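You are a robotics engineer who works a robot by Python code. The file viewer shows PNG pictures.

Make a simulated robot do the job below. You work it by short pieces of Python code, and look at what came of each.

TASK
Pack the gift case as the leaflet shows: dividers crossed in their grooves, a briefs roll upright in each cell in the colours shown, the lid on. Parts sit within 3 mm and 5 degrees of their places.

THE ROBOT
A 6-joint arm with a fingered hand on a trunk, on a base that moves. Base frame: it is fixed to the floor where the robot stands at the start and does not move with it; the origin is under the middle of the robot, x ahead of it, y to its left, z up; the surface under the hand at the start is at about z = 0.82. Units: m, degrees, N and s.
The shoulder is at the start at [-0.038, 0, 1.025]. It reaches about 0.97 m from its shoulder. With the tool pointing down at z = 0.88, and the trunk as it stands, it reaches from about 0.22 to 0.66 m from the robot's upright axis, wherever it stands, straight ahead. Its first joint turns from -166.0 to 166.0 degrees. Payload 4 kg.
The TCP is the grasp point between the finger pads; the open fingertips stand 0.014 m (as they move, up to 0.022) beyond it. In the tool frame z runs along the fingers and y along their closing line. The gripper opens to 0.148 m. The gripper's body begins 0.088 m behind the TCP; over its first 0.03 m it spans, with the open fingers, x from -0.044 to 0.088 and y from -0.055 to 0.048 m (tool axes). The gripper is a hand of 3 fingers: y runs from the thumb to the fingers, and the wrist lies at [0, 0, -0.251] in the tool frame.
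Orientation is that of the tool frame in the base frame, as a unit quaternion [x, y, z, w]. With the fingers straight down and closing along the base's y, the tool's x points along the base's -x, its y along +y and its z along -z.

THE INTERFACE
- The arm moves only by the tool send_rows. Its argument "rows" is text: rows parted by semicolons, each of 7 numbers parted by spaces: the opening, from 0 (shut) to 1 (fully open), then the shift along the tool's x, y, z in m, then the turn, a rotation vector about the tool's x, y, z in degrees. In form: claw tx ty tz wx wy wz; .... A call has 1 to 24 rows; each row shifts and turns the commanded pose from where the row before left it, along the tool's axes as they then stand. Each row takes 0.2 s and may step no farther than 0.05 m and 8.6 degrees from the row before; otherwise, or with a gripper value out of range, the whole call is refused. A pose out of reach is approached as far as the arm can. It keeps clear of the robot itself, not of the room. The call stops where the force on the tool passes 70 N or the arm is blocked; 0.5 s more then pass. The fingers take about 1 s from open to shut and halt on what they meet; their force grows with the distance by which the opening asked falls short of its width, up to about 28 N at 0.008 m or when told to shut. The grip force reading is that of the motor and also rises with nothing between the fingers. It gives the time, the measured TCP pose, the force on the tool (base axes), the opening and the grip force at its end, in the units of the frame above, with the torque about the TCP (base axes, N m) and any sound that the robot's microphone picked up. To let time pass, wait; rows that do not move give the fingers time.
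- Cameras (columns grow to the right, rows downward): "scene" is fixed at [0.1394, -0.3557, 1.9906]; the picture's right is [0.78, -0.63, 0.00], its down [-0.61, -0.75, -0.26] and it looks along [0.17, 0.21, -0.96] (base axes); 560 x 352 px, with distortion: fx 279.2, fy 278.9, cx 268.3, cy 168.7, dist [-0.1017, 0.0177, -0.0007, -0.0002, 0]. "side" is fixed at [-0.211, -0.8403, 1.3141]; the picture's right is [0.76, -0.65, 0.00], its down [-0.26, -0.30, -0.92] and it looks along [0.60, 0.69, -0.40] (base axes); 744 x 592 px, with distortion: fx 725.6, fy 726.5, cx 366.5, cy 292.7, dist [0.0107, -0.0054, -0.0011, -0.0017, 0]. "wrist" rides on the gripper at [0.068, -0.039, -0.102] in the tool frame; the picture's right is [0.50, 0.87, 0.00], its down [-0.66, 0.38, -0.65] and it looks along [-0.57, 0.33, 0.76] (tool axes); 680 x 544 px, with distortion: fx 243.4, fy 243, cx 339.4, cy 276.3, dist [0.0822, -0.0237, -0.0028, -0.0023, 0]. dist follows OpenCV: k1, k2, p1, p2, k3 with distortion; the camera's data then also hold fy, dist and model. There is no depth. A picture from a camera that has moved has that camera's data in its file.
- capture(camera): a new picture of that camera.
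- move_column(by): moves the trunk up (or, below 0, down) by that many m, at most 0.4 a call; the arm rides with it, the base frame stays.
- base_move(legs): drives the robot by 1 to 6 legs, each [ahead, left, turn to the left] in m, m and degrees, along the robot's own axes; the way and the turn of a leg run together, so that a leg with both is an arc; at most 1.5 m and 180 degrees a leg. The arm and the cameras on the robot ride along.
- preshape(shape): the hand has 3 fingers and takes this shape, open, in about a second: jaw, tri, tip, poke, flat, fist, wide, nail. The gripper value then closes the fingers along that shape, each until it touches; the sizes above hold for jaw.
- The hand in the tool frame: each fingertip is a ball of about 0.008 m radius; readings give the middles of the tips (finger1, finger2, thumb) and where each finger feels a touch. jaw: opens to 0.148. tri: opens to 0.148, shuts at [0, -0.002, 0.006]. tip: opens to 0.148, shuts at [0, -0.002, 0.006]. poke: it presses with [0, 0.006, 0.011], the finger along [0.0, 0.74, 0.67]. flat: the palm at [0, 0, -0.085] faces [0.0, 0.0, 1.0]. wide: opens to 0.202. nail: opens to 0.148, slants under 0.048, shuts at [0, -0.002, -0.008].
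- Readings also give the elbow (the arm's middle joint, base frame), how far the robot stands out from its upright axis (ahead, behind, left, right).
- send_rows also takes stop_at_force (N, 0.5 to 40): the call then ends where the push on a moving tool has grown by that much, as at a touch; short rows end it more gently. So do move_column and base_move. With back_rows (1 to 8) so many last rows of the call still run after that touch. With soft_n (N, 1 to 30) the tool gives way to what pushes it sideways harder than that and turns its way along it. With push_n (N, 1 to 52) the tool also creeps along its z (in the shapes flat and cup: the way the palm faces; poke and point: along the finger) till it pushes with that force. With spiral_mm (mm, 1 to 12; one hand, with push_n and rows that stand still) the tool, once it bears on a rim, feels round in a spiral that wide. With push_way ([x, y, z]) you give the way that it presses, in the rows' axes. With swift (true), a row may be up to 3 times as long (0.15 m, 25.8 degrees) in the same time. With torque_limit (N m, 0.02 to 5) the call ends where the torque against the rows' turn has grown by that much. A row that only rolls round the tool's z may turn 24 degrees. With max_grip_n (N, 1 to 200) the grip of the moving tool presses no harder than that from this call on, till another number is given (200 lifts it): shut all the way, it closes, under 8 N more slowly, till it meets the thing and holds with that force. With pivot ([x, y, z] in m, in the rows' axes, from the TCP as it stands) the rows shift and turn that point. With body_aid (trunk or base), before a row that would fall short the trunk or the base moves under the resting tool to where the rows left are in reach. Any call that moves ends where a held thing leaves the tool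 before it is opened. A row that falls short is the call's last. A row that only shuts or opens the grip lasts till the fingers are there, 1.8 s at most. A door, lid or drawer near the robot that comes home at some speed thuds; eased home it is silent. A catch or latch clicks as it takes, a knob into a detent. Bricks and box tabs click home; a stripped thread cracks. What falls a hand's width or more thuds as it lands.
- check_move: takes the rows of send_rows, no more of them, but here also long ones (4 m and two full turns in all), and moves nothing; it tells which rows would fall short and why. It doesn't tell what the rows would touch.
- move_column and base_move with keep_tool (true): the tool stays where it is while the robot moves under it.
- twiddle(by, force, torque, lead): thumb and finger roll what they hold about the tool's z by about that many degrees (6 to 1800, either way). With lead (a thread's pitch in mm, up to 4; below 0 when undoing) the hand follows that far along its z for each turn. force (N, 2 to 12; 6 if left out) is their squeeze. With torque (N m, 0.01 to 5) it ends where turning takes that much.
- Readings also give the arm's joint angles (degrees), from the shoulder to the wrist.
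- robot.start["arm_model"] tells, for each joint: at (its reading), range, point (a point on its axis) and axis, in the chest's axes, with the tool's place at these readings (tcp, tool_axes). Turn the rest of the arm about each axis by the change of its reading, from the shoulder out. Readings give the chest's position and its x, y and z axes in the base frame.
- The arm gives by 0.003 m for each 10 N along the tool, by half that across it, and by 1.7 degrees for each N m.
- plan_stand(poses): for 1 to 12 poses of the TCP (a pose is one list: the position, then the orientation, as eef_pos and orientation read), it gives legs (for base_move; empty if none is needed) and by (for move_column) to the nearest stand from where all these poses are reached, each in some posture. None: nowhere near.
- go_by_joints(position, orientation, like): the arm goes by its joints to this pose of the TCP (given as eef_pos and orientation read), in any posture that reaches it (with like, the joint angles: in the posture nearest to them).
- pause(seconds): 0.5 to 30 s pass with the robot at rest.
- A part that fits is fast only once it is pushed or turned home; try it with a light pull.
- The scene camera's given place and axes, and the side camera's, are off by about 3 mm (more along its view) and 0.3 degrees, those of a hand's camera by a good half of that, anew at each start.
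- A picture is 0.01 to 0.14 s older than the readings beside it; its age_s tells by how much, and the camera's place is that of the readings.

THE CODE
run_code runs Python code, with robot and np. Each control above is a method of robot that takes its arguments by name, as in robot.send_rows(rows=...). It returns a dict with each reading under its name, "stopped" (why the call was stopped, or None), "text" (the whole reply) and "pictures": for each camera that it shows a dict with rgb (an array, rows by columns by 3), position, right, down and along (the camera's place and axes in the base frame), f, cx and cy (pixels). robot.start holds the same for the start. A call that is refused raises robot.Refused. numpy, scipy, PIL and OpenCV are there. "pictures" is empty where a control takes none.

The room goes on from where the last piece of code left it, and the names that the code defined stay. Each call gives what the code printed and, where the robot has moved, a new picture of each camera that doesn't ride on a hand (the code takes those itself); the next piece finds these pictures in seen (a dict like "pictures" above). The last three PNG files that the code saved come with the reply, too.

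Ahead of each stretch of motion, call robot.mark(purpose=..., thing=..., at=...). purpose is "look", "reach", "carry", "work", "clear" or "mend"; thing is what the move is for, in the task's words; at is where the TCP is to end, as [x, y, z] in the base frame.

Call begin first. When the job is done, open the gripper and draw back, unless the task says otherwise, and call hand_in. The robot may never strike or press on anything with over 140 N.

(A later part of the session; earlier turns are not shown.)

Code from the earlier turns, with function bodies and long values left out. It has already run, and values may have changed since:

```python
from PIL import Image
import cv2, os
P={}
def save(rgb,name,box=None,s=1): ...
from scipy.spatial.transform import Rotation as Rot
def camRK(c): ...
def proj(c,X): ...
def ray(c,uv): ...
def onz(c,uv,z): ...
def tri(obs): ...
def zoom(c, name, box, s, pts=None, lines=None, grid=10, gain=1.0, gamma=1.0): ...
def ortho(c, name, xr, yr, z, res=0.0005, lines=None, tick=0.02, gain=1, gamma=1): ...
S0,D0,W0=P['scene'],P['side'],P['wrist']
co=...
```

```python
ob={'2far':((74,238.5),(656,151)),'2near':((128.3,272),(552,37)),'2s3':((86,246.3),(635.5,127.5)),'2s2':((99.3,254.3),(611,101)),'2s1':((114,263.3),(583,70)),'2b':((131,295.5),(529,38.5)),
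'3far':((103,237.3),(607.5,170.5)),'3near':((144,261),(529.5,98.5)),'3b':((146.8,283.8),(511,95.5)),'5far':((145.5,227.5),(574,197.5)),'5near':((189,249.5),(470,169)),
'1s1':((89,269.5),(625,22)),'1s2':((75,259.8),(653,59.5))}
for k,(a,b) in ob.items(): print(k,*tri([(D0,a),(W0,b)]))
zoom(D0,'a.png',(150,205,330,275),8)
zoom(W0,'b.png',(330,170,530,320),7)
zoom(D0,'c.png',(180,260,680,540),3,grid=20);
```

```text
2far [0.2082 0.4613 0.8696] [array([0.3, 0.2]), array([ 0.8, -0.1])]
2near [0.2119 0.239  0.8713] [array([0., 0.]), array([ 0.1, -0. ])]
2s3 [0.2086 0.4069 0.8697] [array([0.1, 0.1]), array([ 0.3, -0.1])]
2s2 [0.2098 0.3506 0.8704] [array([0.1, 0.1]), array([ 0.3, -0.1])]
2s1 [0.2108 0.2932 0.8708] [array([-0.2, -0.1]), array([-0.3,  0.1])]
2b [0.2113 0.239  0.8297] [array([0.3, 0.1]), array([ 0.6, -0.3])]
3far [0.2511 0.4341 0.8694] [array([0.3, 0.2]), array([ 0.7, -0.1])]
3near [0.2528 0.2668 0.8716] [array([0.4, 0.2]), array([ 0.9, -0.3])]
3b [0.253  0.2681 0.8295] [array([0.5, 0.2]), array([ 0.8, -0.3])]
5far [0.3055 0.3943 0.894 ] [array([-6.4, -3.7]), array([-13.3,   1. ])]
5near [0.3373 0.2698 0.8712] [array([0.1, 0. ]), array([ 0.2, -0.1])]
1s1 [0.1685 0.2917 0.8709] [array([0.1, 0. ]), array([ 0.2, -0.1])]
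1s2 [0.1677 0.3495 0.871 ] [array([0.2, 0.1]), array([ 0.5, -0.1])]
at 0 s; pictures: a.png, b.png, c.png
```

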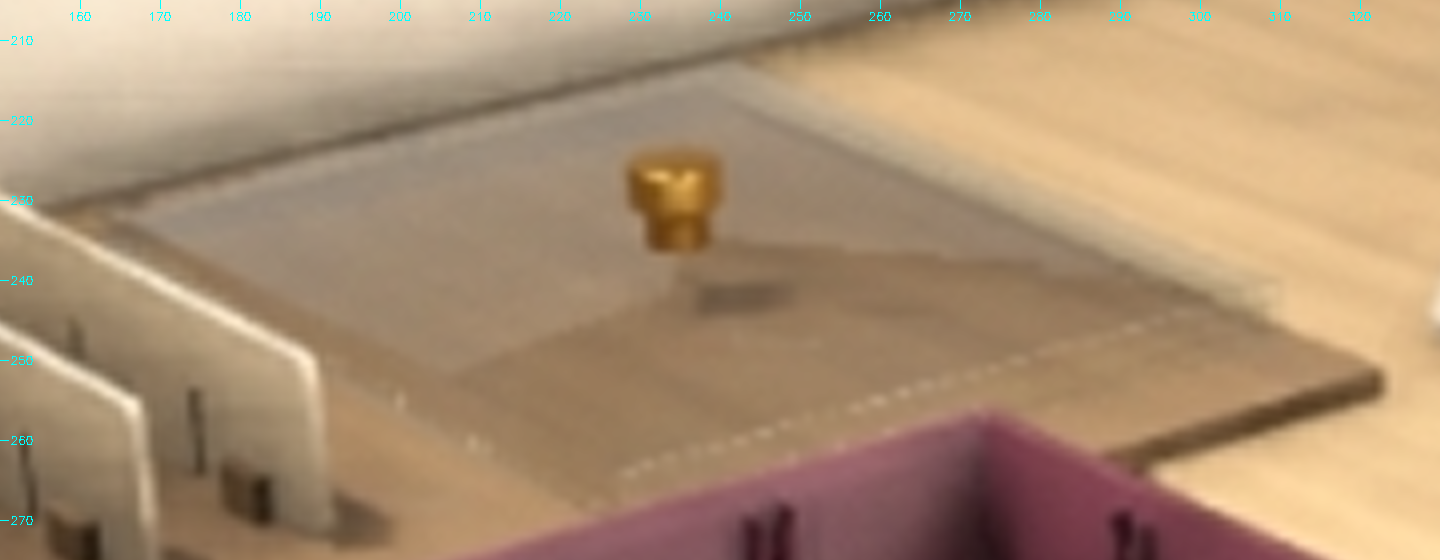

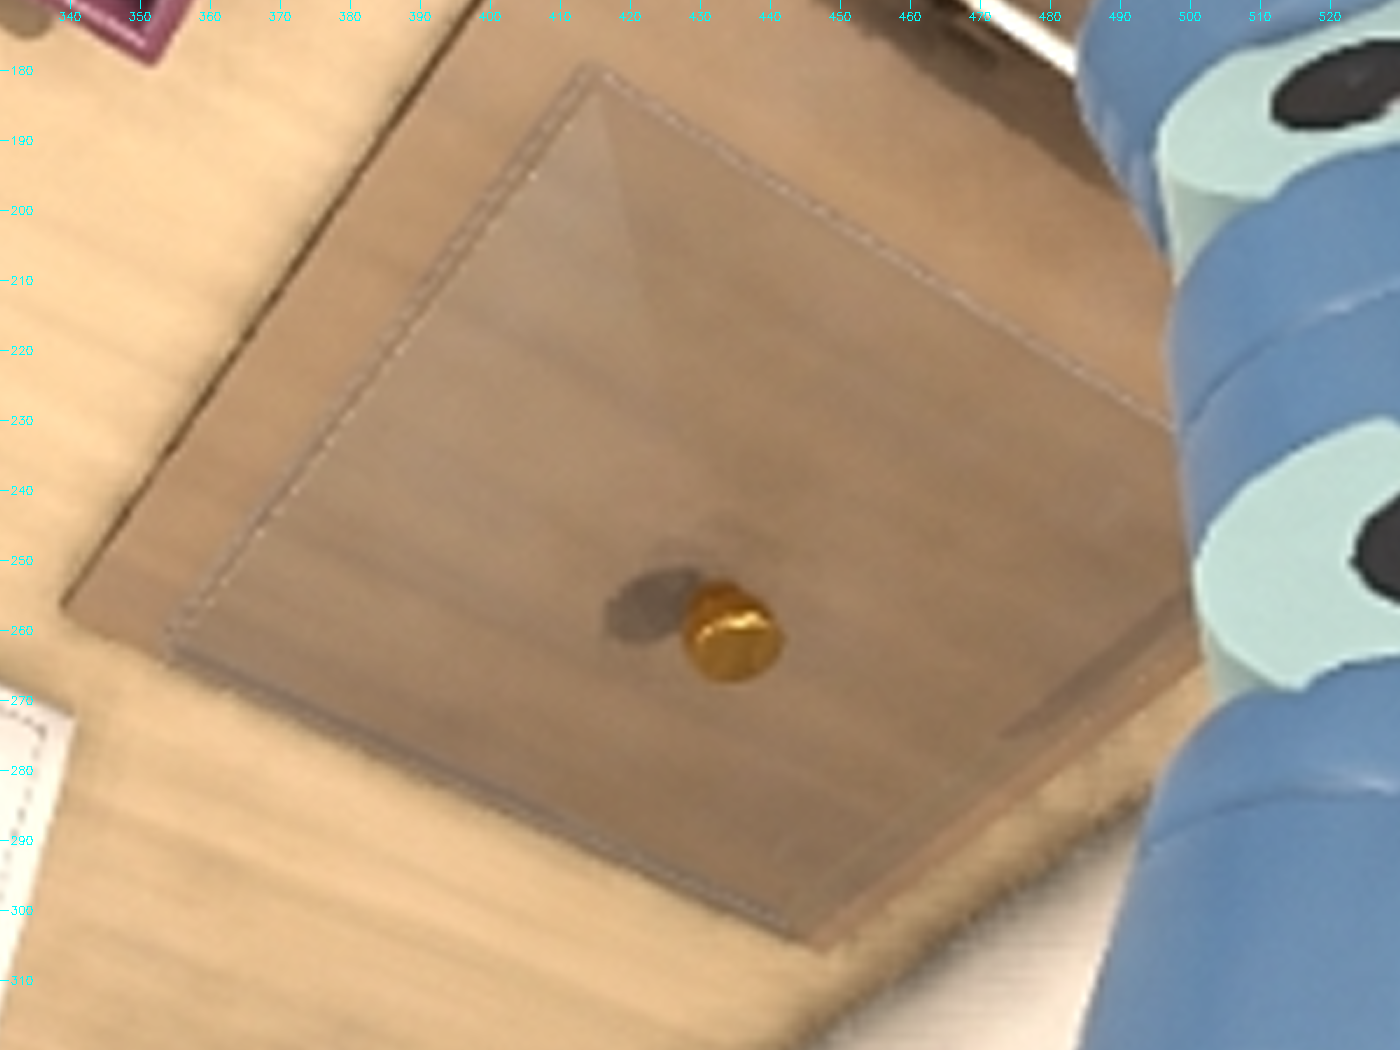

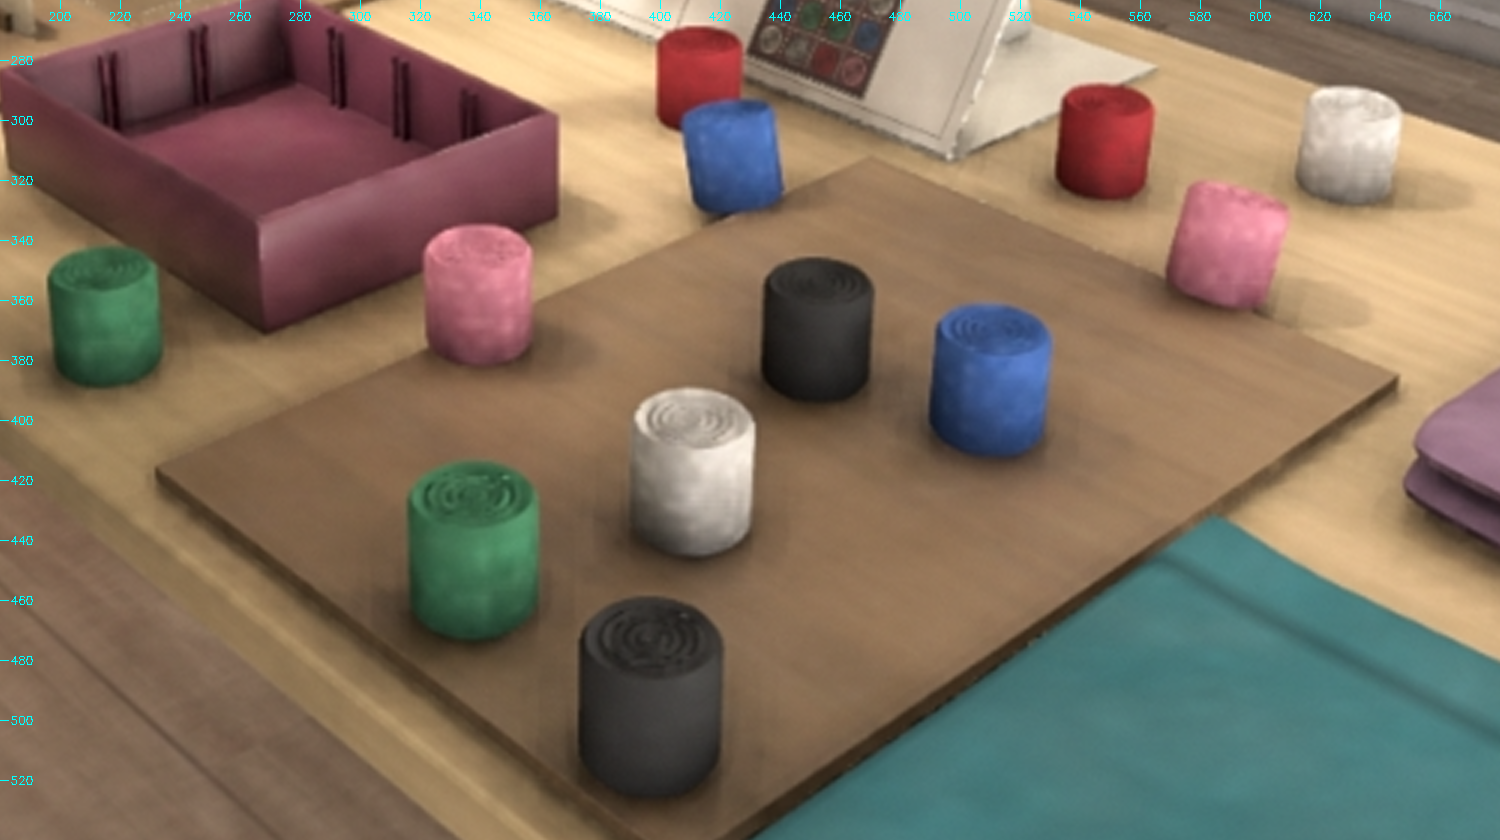

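```python
zoom(S0,'a.png',(220,110,400,270),8)
# leaflet rectified from the side camera
src=np.float32([[386,103],[569.5,135],[498,313],[330,245]]);Wd,Hd=1500,1100
H=cv2.getPerspectiveTransform(src,np.float32([[0,0],[Wd,0],[Wd,Hd],[0,Hd]]))
Image.fromarray(cv2.warpPerspective(np.asarray(D0['rgb']),H,(Wd,Hd),flags=cv2.INTER_CUBIC)).save('b.png')
Image.fromarray(zoom(W0,None,(0,190,350,440),4.2,grid=0)[::-1,::-1]).save('c.png')
print(tri([(D0,(234.3,225.5)),(W0,(435,262))]))
```

```text
(array([0.4801, 0.3522, 0.8637]), [array([0.7, 0. ]), array([ 0.8, -0.3])])
at 0 s; pictures: a.png, b.png, c.png
```

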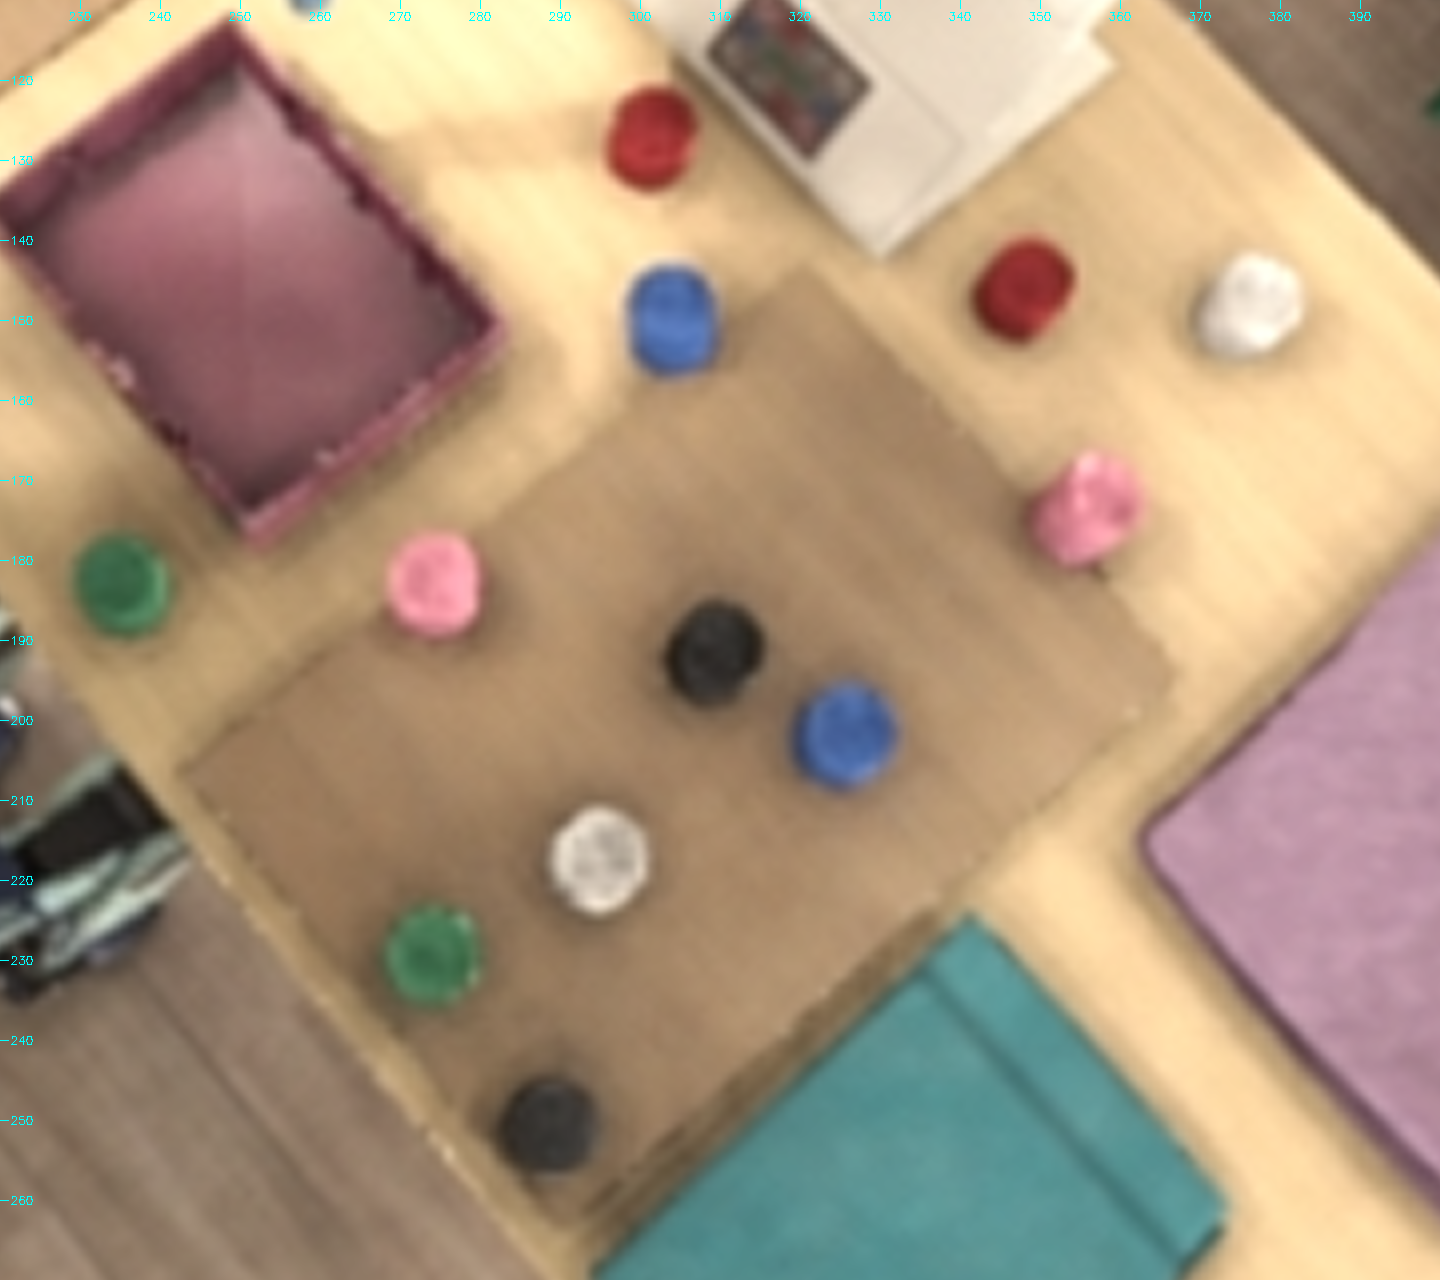

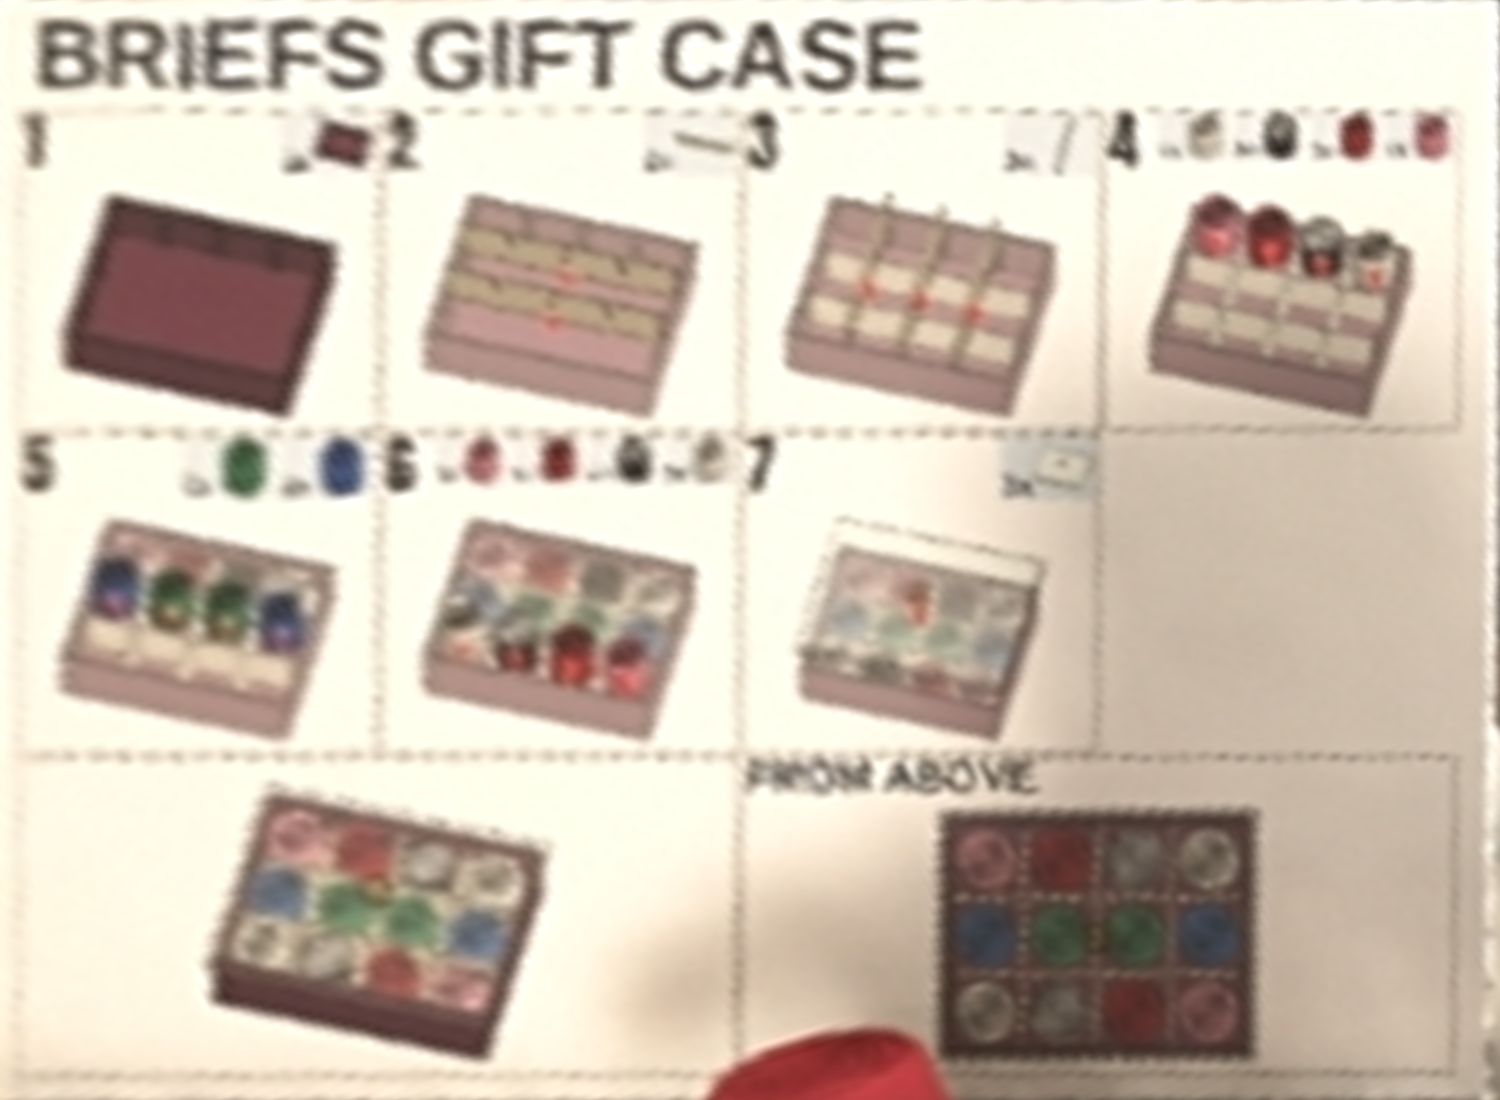

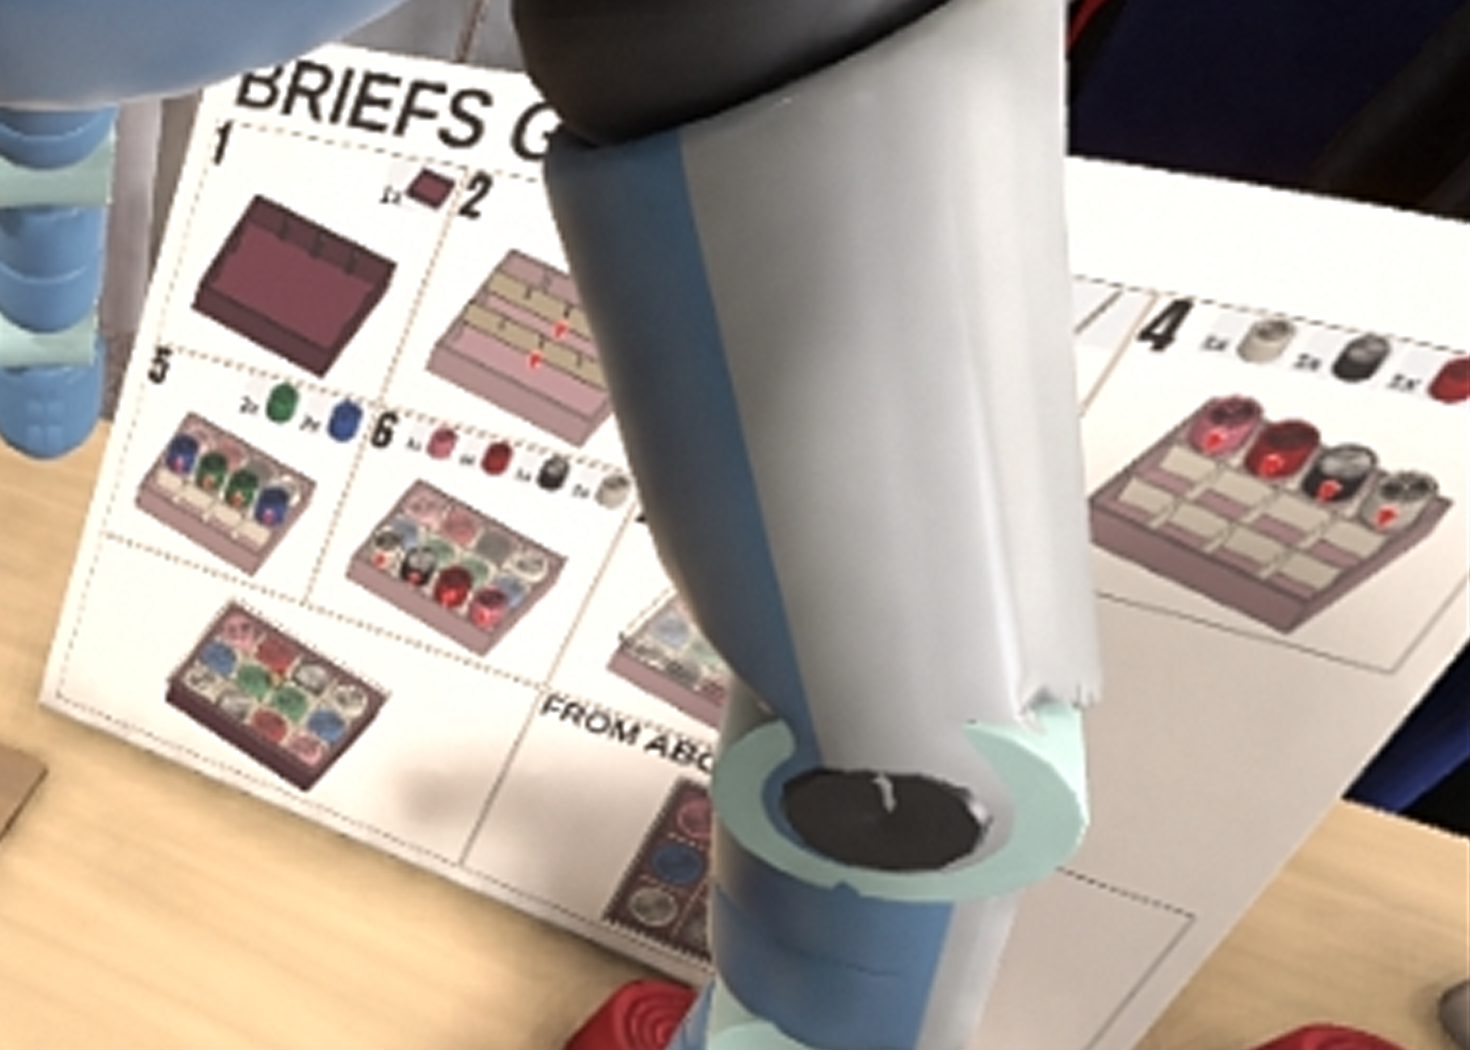

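```python
ro={'green1':((214.3,349),(235,182.8)),'pink1':((339.3,342),(274.5,182.7)),'red1':((413,274),(302,126.3)),'blue1':((423,297),(304,148.3)),
'black1':((452.7,353),(310,190.7)),'blue2':((511,370),(326.7,201.3)),'white1':((411.3,399),(295.3,217.3)),'green2':((337.7,424.5),(274.3,229.7)),
'black2':((397,472),(289,251)),'red2':((549,293.5),(349,144.8)),'pink2':((593,327),(357.8,171.7)),'white2':((631,294.5),(377.7,147))}
ROLL={}
for k,(a,b) in ro.items():
    X,e=tri([(D0,a),(S0,b)]);ROLL[k]=X;print(k,X,e,'r=%.3f'%np.hypot(*X[:2]))
def width_at(c,X,px): 
    R,K,d,p=camRK(c);return px*((X-p)@R[2])/K[0,0]
for k,px in [('black2',48),('green2',43.7),('white1',41),('blue2',39),('green1',36.3)]: print(k,width_at(D0,ROLL[k],px))
def Rpsi(psi): return Rot.from_euler('z',psi,degrees=True)*Rot.from_quat([0,1,0,0])
def pose(p,psi): return list(map(float,p))+list(map(float,Rpsi(psi).as_quat()))
def row_between(p0,R0,p1,R1,g):
    t=R0.inv().apply(np.array(p1)-p0);w=(R0.inv()*R1).as_rotvec(degrees=True)
    return '%.4f %.5f %.5f %.5f %.3f %.3f %.3f'%(g,*t,*w)
p0=np.array(robot.start['eef_pos']);R0=Rot.from_quat(robot.start['orientation'])
for k,X in ROLL.items():
    r=robot.check_move(rows=row_between(p0,R0,[X[0],X[1],0.868],Rpsi(-90),1));print(k,r['text'][:400])
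print(robot.check_move(rows=row_between(p0,R0,[0.17,0.35,0.868],Rpsi(-90),1))['text'])
```

```text
green1 [ 0.1874 -0.0766  0.8664] [array([ 0.4, -0. ]), array([-0.1,  0. ])] r=0.202
pink1 [ 0.3134 -0.1798  0.8744] [array([ 0.3, -0. ]), array([-0.1,  0. ])] r=0.361
red1 [ 0.5679 -0.0576  0.8647] [array([ 0.7, -0.1]), array([-0.3, -0. ])] r=0.571
blue1 [ 0.5064 -0.1416  0.8697] [array([ 0.5, -0. ]), array([-0.2, -0. ])] r=0.526
black1 [ 0.4049 -0.2963  0.8735] [array([ 0.4, -0. ]), array([-0.1, -0. ])] r=0.502
blue2 [ 0.4289 -0.3716  0.8724] [array([ 0.9, -0.1]), array([-0.3, -0. ])] r=0.567
white1 [ 0.2886 -0.3408  0.8738] [array([ 0.5, -0. ]), array([-0.1, -0. ])] r=0.447
green2 [ 0.1932 -0.3261  0.8742] [array([ 0.2, -0. ]), array([-0.1,  0. ])] r=0.379
black2 [ 0.1862 -0.4257  0.8734] [array([-0.2,  0. ]), array([0.1, 0. ])] r=0.465
red2 [ 0.6714 -0.2507  0.8642] [array([ 0.5, -0.1]), array([-0.2, -0. ])] r=0.717
pink2 [ 0.6176 -0.3627  0.8661] [array([-0.,  0.]), array([0., 0.])] r=0.716
white2 [ 0.7629 -0.3368  0.865 ] [array([ 1.1, -0.2]), array([-0.4, -0.1])] r=0.834
black2 0.04644778816813245
green2 0.0466737889623661
white1 0.04645496828603603
blue2 0.04758581289490943
green1 0.04740253108619454
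green1 would fall short: row 1 (row 1: joint 3 at its end (1 is at the shoulder); short by 0.034 m and 8.0 degrees; the last pose is in reach with the trunk moved by -0.1 m; with body_aid the robot looks for a place from which the rows are in reach)
fingertips at the last pose, as now bent (base frame): [[0.229, -0.005, 0.863], [0.23, -0.147, 0.863], [0.107, -0.076, 0.863]]
pink1 every row is in reach
fingertips at the last pose, as now bent (base frame): [[0.356, -0.108, 0.863], [0.356, -0.25, 0.863], [0.233, -0.179, 0.863]]
red1 every row is in reach
fingertips at the last pose, as now bent (base frame): [[0.61, 0.015, 0.863], [0.61, -0.127, 0.863], [0.487, -0.057, 0.863]]
blue1 every row is in reach
fingertips at the last pose, as now bent (base frame): [[0.549, -0.069, 0.863], [0.549, -0.211, 0.863], [0.426, -0.141, 0.863]]
black1 every row is in reach
fingertips at the last pose, as now bent (base frame): [[0.447, -0.224, 0.863], [0.448, -0.366, 0.863], [0.324, -0.296, 0.863]]
blue2 every row is in reach
fingertips at the last pose, as now bent (base frame): [[0.471, -0.3, 0.863], [0.472, -0.442, 0.863], [0.349, -0.371, 0.863]]
white1 every row is in reach
fingertips at the last pose, as now bent (base frame): [[0.331, -0.269, 0.863], [0.331, -0.411, 0.863], [0.208, -0.34, 0.863]]
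green2 every row is in reach
fingertips at the last pose, as now bent (base frame): [[0.236, -0.255, 0.863], [0.236, -0.397, 0.863], [0.113, -0.326, 0.863]]
black2 every row is in reach
fingertips at the last pose, as now bent (base frame): [[0.229, -0.354, 0.863], [0.229, -0.496, 0.863], [0.106, -0.425, 0.863]]
red2 would fall short: row 1 (row 1: the arm is stretched; short by 0.053 m and 9.0 degrees; no clear posture reaches the last pose from here; it does with the base 0.1 m ahead and 0.0 to the left; it does with the tool turned by [0.0, -30.0, 0.0] degrees about the base axes; with body_aid the robot looks for a place from which the rows are in reach)
fingertips at the last pose, as now bent (base frame
pink2 would fall short: row 1 (row 1: the arm is stretched; short by 0.047 m and 7.0 degrees; no clear posture reaches the last pose from here; it does with the base 0.1 m ahead and 0.0 to the left; it does with the tool turned by [0.0, -30.0, 0.0] degrees about the base axes; with body_aid the robot looks for a place from which the rows are in reach)
fingertips at the last pose, as now bent (base frame
white2 would fall short: row 1 (row 1: the arm is stretched; short by 0.214 m and 31.0 degrees; no clear posture reaches the last pose from here; it does with the base 0.3 m ahead and 0.0 to the left; with body_aid the robot looks for a place from which the rows are in reach)
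fingertips at the last pose, as now bent (base frame): [[0.805, -0.264, 0.863], [0.806, -0.406, 0.863], [0.683, -0.335, 0.863]]
every row is in reach
fingertips at the last pose, as now bent (base frame): [[0.211, 0.421, 0.863], [0.211, 0.279, 0.863], [0.088, 0.35, 0.863]]
at 0 s; pictures: scene, side
```

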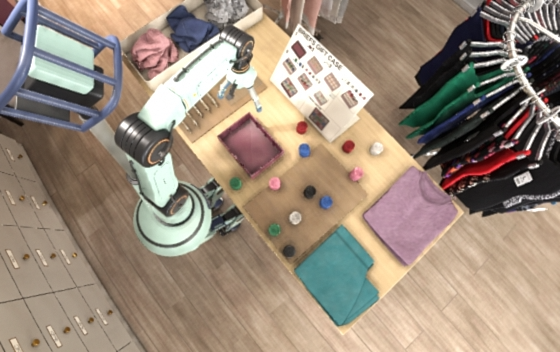

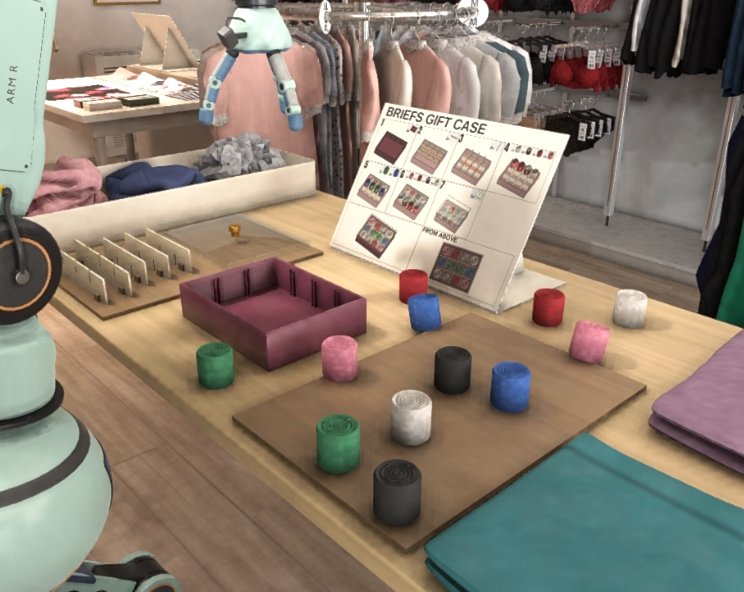

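```python
for z in [0.3,0.4,0.5,0.6,0.7,0.8]: 
    X=onz(S0,(172,217),z);print(z,X,width_at(S0,X,76))
zoom(S0,'a.png',(100,110,300,290),6,gain=1.2,gamma=0.8)
ortho(S0,'b.png',(-0.5,1.2),(-1.2,0.9),0.82,res=0.0016,tick=0.1)
cell=lambda x,y:pose([x,y,0.885],-90)
for ps in [['white2'],['red2','pink2'],['green1']]:
    r=robot.plan_stand(poses=[pose([*ROLL[k][:2],0.862],-90) for k in ps]);print(ps,r['text'])
r=robot.plan_stand(poses=[pose([*ROLL['white2'][:2],0.862],-90),cell(0.396,-0.067)]);print(r['text'])
```

```text
0.3 [-0.2174  0.1349  0.3   ] 0.4551999785351412
0.4 [-0.1963  0.1059  0.4   ] 0.42827462785874576
0.5 [-0.1752  0.0768  0.5   ] 0.40134927718235036
0.6 [-0.1541  0.0478  0.6   ] 0.37442392650595496
0.7 [-0.133   0.0188  0.7   ] 0.3474985758295595
0.8 [-0.1119 -0.0102  0.8   ] 0.32057322515316405
['white2'] legs: [[0.15, -0.3, 0.0]]
by: -0.1
['red2', 'pink2'] legs: [[0.15, -0.15, 0.0]]
by: -0.1
['green1'] legs: []
by: -0.1
legs: [[0.15, -0.225, 0.0]]
by: -0.1
at 0 s; pictures: scene, side, a.png, b.png
```

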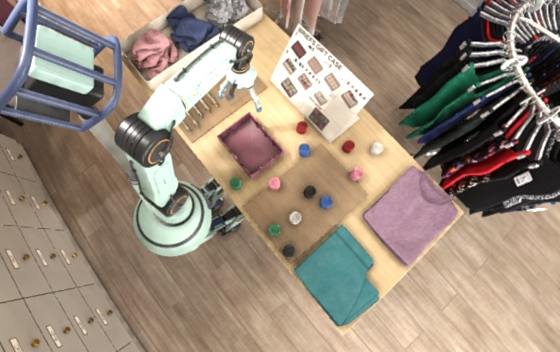

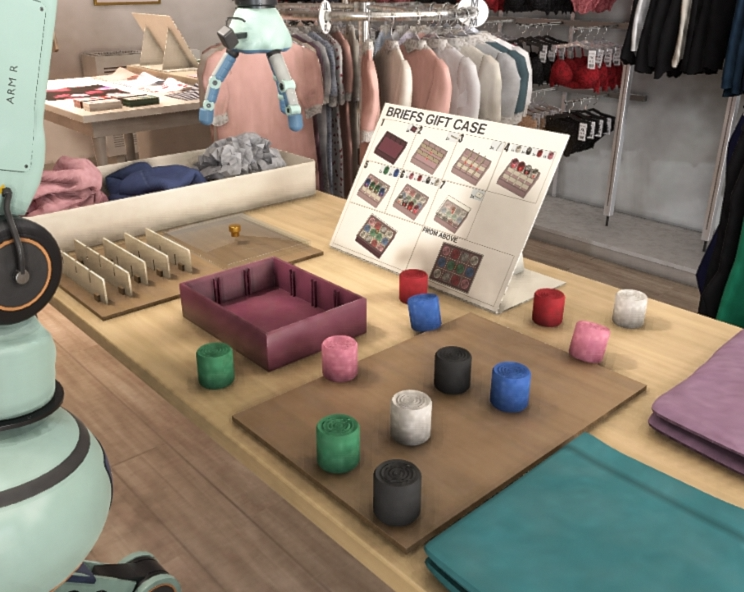

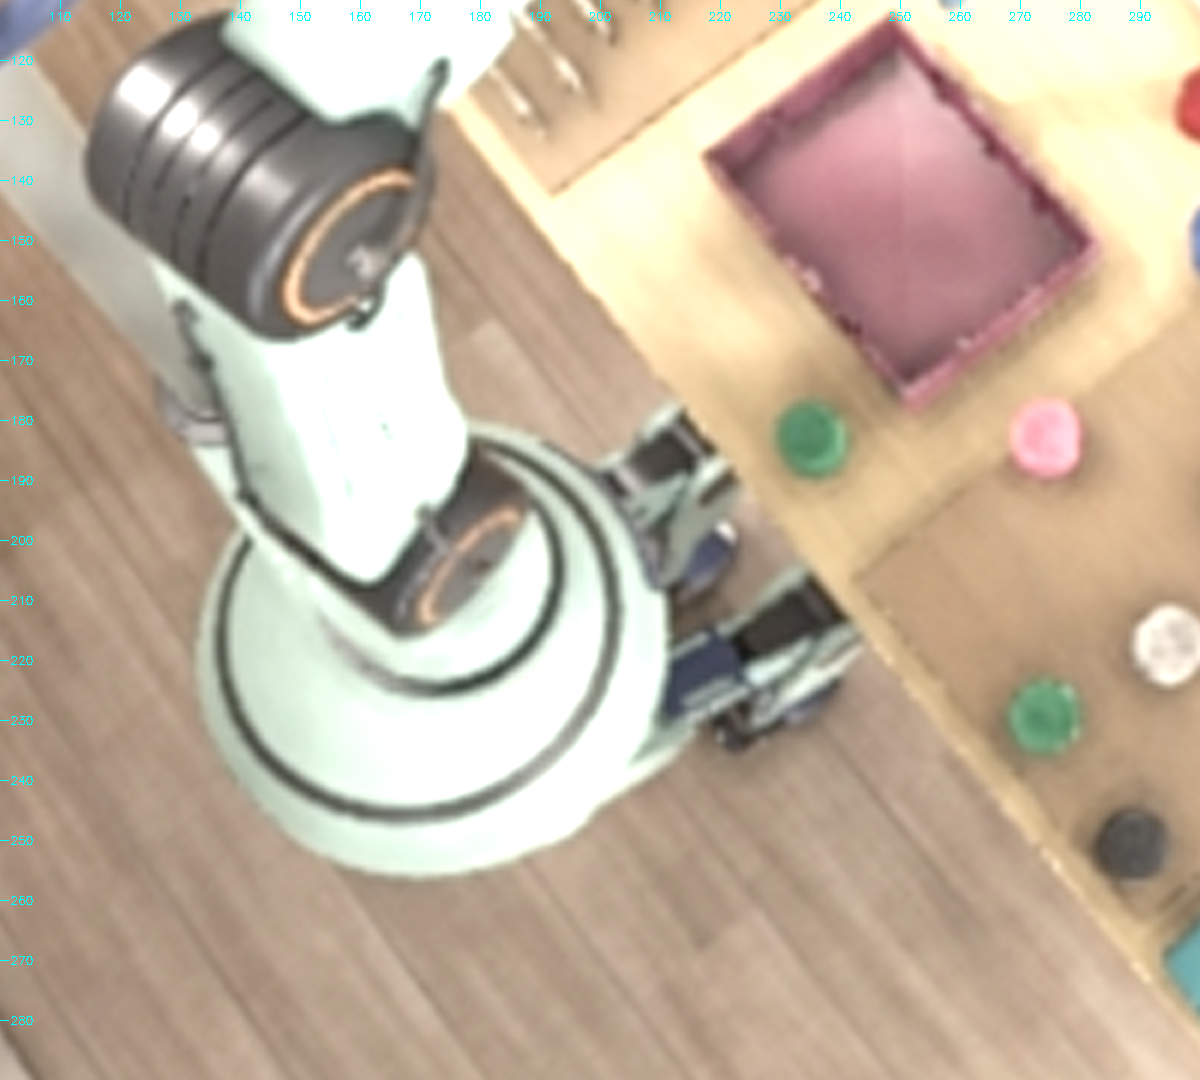

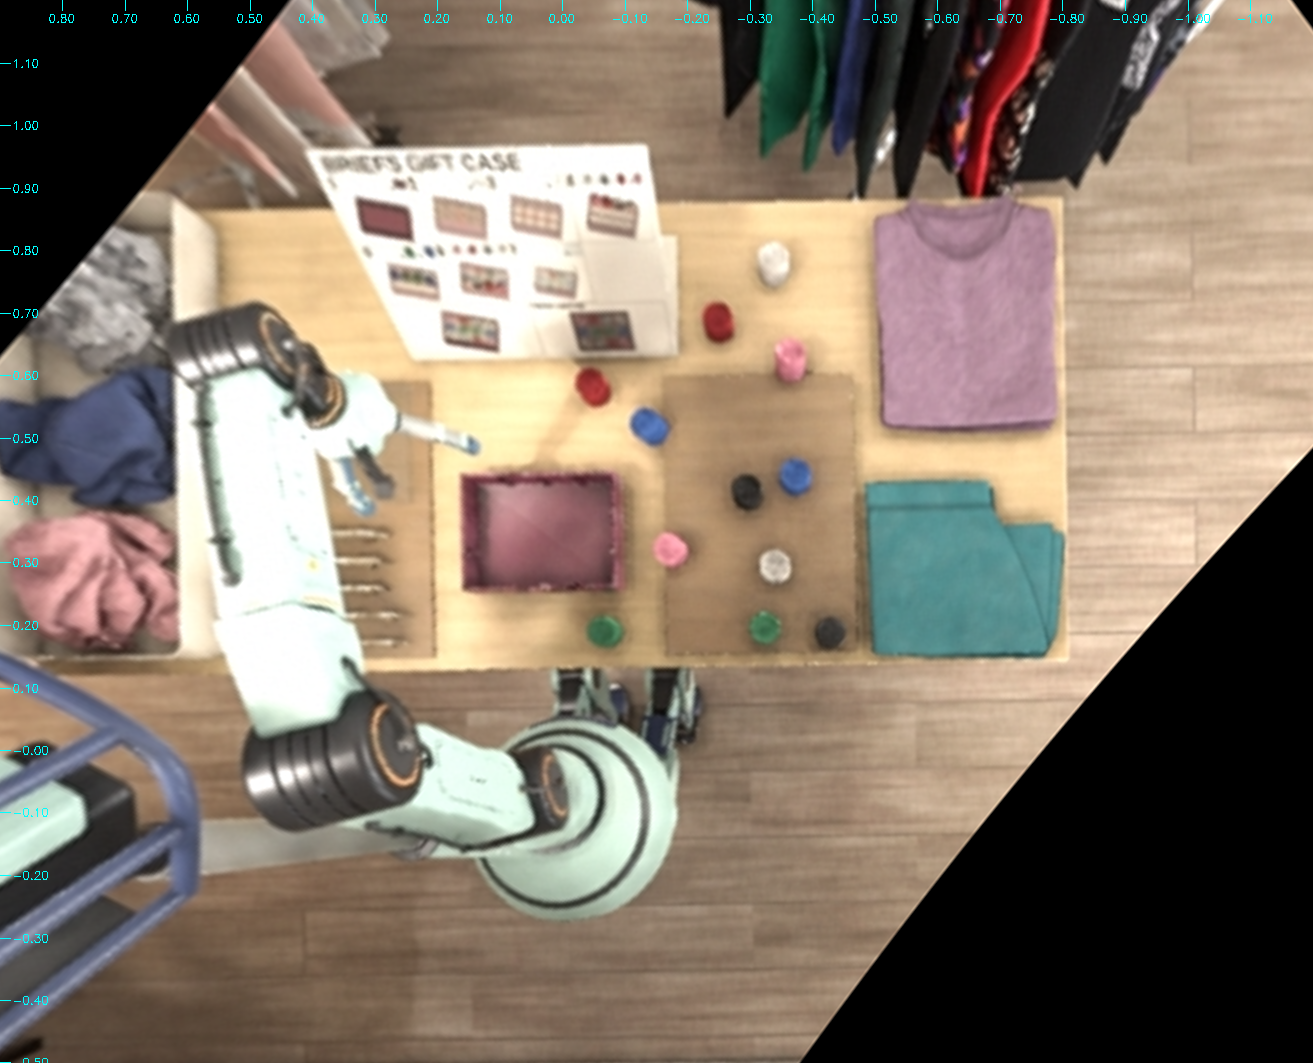

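```python
from scipy.interpolate import BSpline
from scipy.spatial.transform import Slerp
ST={'p':np.array(robot.start['eef_pos'],float),'R':Rot.from_quat(robot.start['orientation']),'g':1.0,'r':robot.start}
WV=[{'c':W0,'p':ST['p'].copy(),'R':ST['R'],'r':robot.start,'tag':'start'}]
def psi_of(R): 
    x=R.apply([1,0,0]);return np.degrees(np.arctan2(-x[1],-x[0]))
def brief(r):
    R=Rot.from_quat(r['orientation']);z=R.apply([0,0,1])
    print('t',r['clock'],'pos',r['eef_pos'],'psi %.2f'%psi_of(R),'tilt',np.round(np.degrees(z[:2]),2),'F',r['contact_force'],'T',r['torque'],'w',r['width'],'ff',r['finger_force'],'stop',r['stopped'])
    print('   cmd',ST['p'],'tips',r['fingertips'],'q',r['joint angles'])
    for k in r:
        if k not in robot.start and k not in('text','pictures'): print('   ',k,r[k])
def smooth(s,a,b):
    u=np.clip((s-a)/(b-a),0,1);return u*u*(3-2*u)
def plan(ctrl,R1=None,g1=None,rwin=(0,1),gwin=(0,1),vmax=0.045,wmax=8.0,acc=0.35,vend=0.012,dpsi=None):
    pts=np.array([ST['p']]+[np.array(c,float) for c in ctrl]);n=len(pts);k=min(2,n-1)
    t=np.r_[np.zeros(k),np.linspace(0,1,n-k+1),np.ones(k)]
    X=BSpline(t,pts,k)(np.linspace(0,1,1500));d=np.r_[0,np.cumsum(np.linalg.norm(np.diff(X,axis=0),axis=1))]
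    L=d[-1];s=np.linspace(0,1,1001)
    X=np.stack([np.interp(s*L,d,X[:,i]) for i in range(3)],1) if L>1e-6 else np.repeat(pts[:1],1001,0)
    R0=ST['R'];R1=R0 if R1 is None else R1;g0=ST['g'];g1=g0 if g1 is None else g1
    lin=lambda s,w:0.6*np.clip((s-w[0])/(w[1]-w[0]),0,1)+0.4*smooth(s,*w)
    u=lin(s,rwin)
    if dpsi is None: dpsi=(psi_of(R1)-psi_of(R0)+180)%360-180
    Rres=(Rot.from_euler('z',dpsi,degrees=True)*R0).inv()*R1
    Rs=lambda u:Rot.from_euler('z',dpsi*u,degrees=True)*R0*Rot.from_rotvec(Rres.as_rotvec()*u)
    ang=np.hypot(dpsi,np.degrees(Rres.magnitude()))
    dc=np.maximum(L/1000/vmax,np.diff(u)*ang/wmax)+1e-9;c=np.r_[0,np.cumsum(dc)];C=c[-1]
    cm=(c[1:]+c[:-1])/2
    v=np.minimum(1,np.minimum(np.sqrt(2*acc*cm+0.02),np.sqrt(2*acc*0.6*(C-cm)+(vend/vmax)**2*0.2)))
    T=np.r_[0,np.cumsum(dc/v)];N=max(1,int(np.ceil(T[-1])))
    out=[]
    for i in range(1,N+1):
        si=np.interp(T[-1]*i/N,T,s)
        out.append((np.array([np.interp(si,s,X[:,j]) for j in range(3)]),Rs(float(np.interp(si,s,u))),g0+(g1-g0)*float(smooth(si,*gwin))))
    return out
def torows(way,p=None,R=None):
    p=ST['p'] if p is None else p;R=ST['R'] if R is None else R;rows=[]
    for q,Q,g in way: rows.append(row_between(p,R,q,Q,g));p,R=q,Q
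    return rows
def run(way,quiet=False,**kw):
    for i in range(0,len(way),24):
        part=way[i:i+24];r=robot.send_rows(rows='; '.join(torows(part)),**kw);ST['r']=r;ST['g']=part[-1][2]
        if r['stopped']:
            ST['p']=np.array(r['eef_pos'],float);ST['R']=Rot.from_quat(r['orientation']);break
        ST['p'],ST['R']=part[-1][0].copy(),part[-1][1]
    if not quiet: brief(r)
    return r
def check(way):
    for i in range(0,len(way),24):
        if i: break
        t=robot.check_move(rows='; '.join(torows(way[:24])))['text'];print(len(way),'rows:',t.split('\n')[0][:500])
        return t.startswith('every row')
def snap(tag):
    r=robot.capture(camera='wrist');c=r['pictures']['wrist'];q=ST['r']
    WV.append({'c':c,'p':np.array(q['eef_pos'],float),'R':Rot.from_quat(q['orientation']),'r':q,'tag':tag});return c
way=plan([[0.26,0.27,1.08],[0.171,0.3495,1.0],[0.171,0.3495,0.925]],Rpsi(-89.05),0.23,rwin=(0,0.9),gwin=(0.1,0.8))
if check(way):
    robot.mark(purpose='reach',thing='first long divider',at=[0.171,0.3495,0.867])
    r=run(way);print(r['text'])
    W1=snap('hover d1');zoom(W1,'a.png',(0,0,680,544),2,grid=40)
```

```text
16 rows: every row is in reach
t 3.7 pos [0.1706, 0.3494, 0.9257] psi -88.87 tilt [0.08 0.08] F [-0.1, -0.4, -0.5] T [0.03, -0.01, 0.0] w 0.0346 ff 0.2 stop None
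   cmd [0.171  0.3495 0.925 ] tips [[0.0214, 0.0114, 0.0054], [-0.0216, 0.0121, 0.0061], [-0.0001, -0.0255, 0.0058]] q [-63.3, 8.4, 0.0, 118.5, -12.9, 48.8, 70.3]
    joints allow a turn about the tool's z of [100.0, -240.0]
clock: 3.7
eef_pos: [0.1706, 0.3494, 0.9257]
orientation: [0.7, 0.714, 0.001, 0.0]
contact_force: [-0.1, -0.4, -0.5]
torque: [0.03, -0.01, 0.0]
width: 0.0346
finger_force: 0.2
shape: jaw
fingertips: [[0.0214, 0.0114, 0.0054], [-0.0216, 0.0121, 0.0061], [-0.0001, -0.0255, 0.0058]]
joint angles: [-63.3, 8.4, 0.0, 118.5, -12.9, 48.8, 70.3]
elbow: [0.0707, 0.0812, 1.3756]
joints allow a turn about the tool's z of: [100.0, -240.0]
trunk travel left (down, up): [-0.175, 0.142]
robot x, y, heading: [-0.0005, 0.0031, 0.1]
stands out: [0.26, 0.313, 0.443, 0.26]
chest position: [-0.0679, -0.0001, 1.0299]
chest axes: [[0.9823, 0.0, -0.1875], [0.0, 1.0, -0.0001], [0.1875, 0.0001, 0.9823]]
at 4 s; pictures: scene, side, a.png
```

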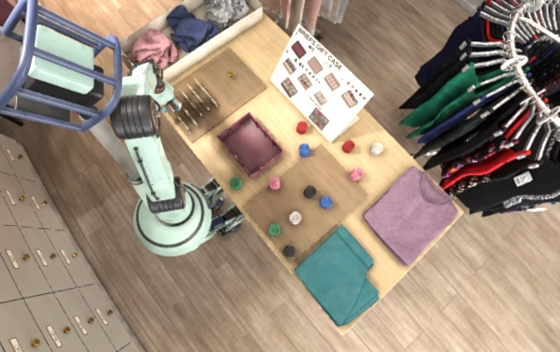

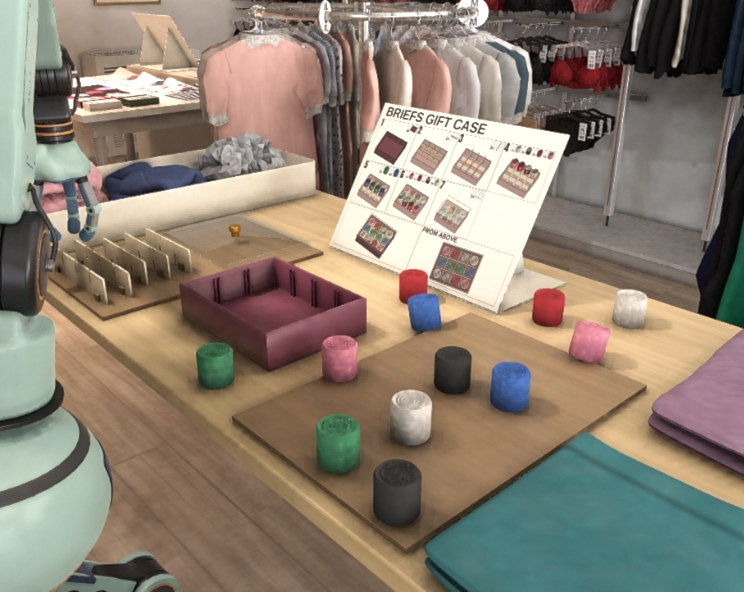

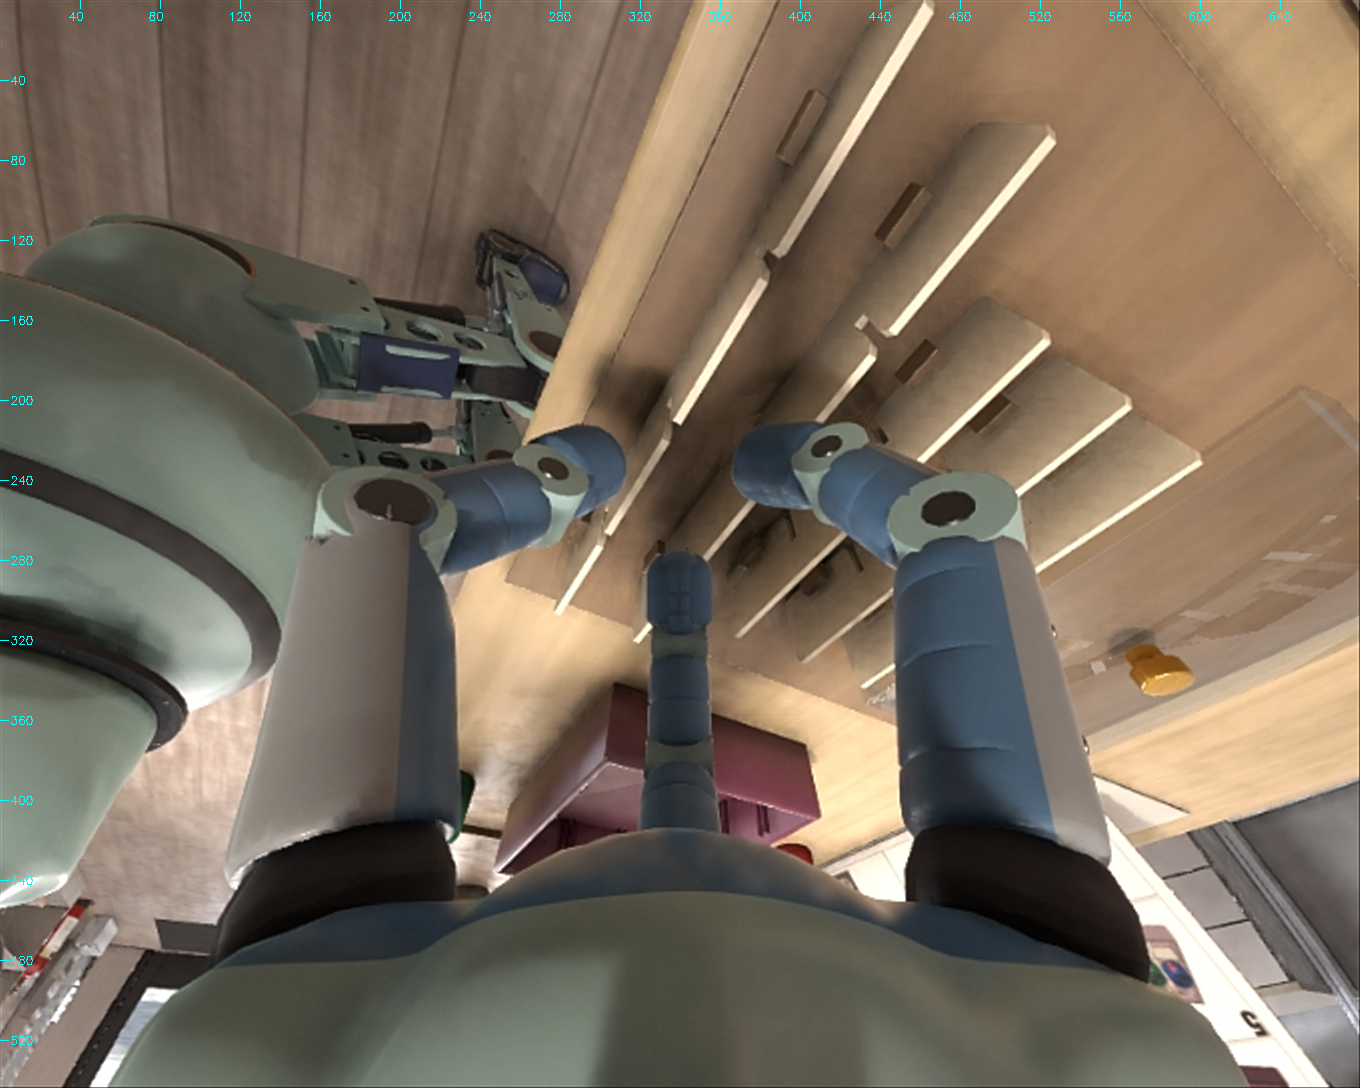

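```python
def Rz(d): 
    a=np.radians(d);return np.array([[np.cos(a),-np.sin(a),0],[np.sin(a),np.cos(a),0],[0,0,1]])
def divlines(cx,cy,yaw,L,t=0.004,zt=0.8705,h=0.042):
    T=lambda u,v,z:np.array([cx,cy,0])+Rz(yaw)@np.array([u,v,z])
    return [[T(-t/2,-L/2,zt),T(-t/2,L/2,zt),T(t/2,L/2,zt),T(t/2,-L/2,zt),T(-t/2,-L/2,zt)],[T(-t/2,-L/2,zt),T(-t/2,-L/2,zt-h),T(-t/2,L/2,zt-h),T(-t/2,L/2,zt)]]
Ls=sum([divlines(0.1677+0.0421*i,0.3495+0.0007*i,0.95,0.2225 if i<2 else 0.1655) for i in range(5)],[])
zoom(W1,'a.png',(260,0,620,360),3.5,lines=Ls,grid=20)
ortho(W1,'b.png',(0.14,0.37),(0.21,0.49),0.8705,res=0.0002,tick=0.01);
ortho(W0,'c.png',(0.14,0.37),(0.21,0.49),0.8705,res=0.0002,tick=0.01);
```

```text
at 4 s; pictures: a.png, b.png, c.png
```

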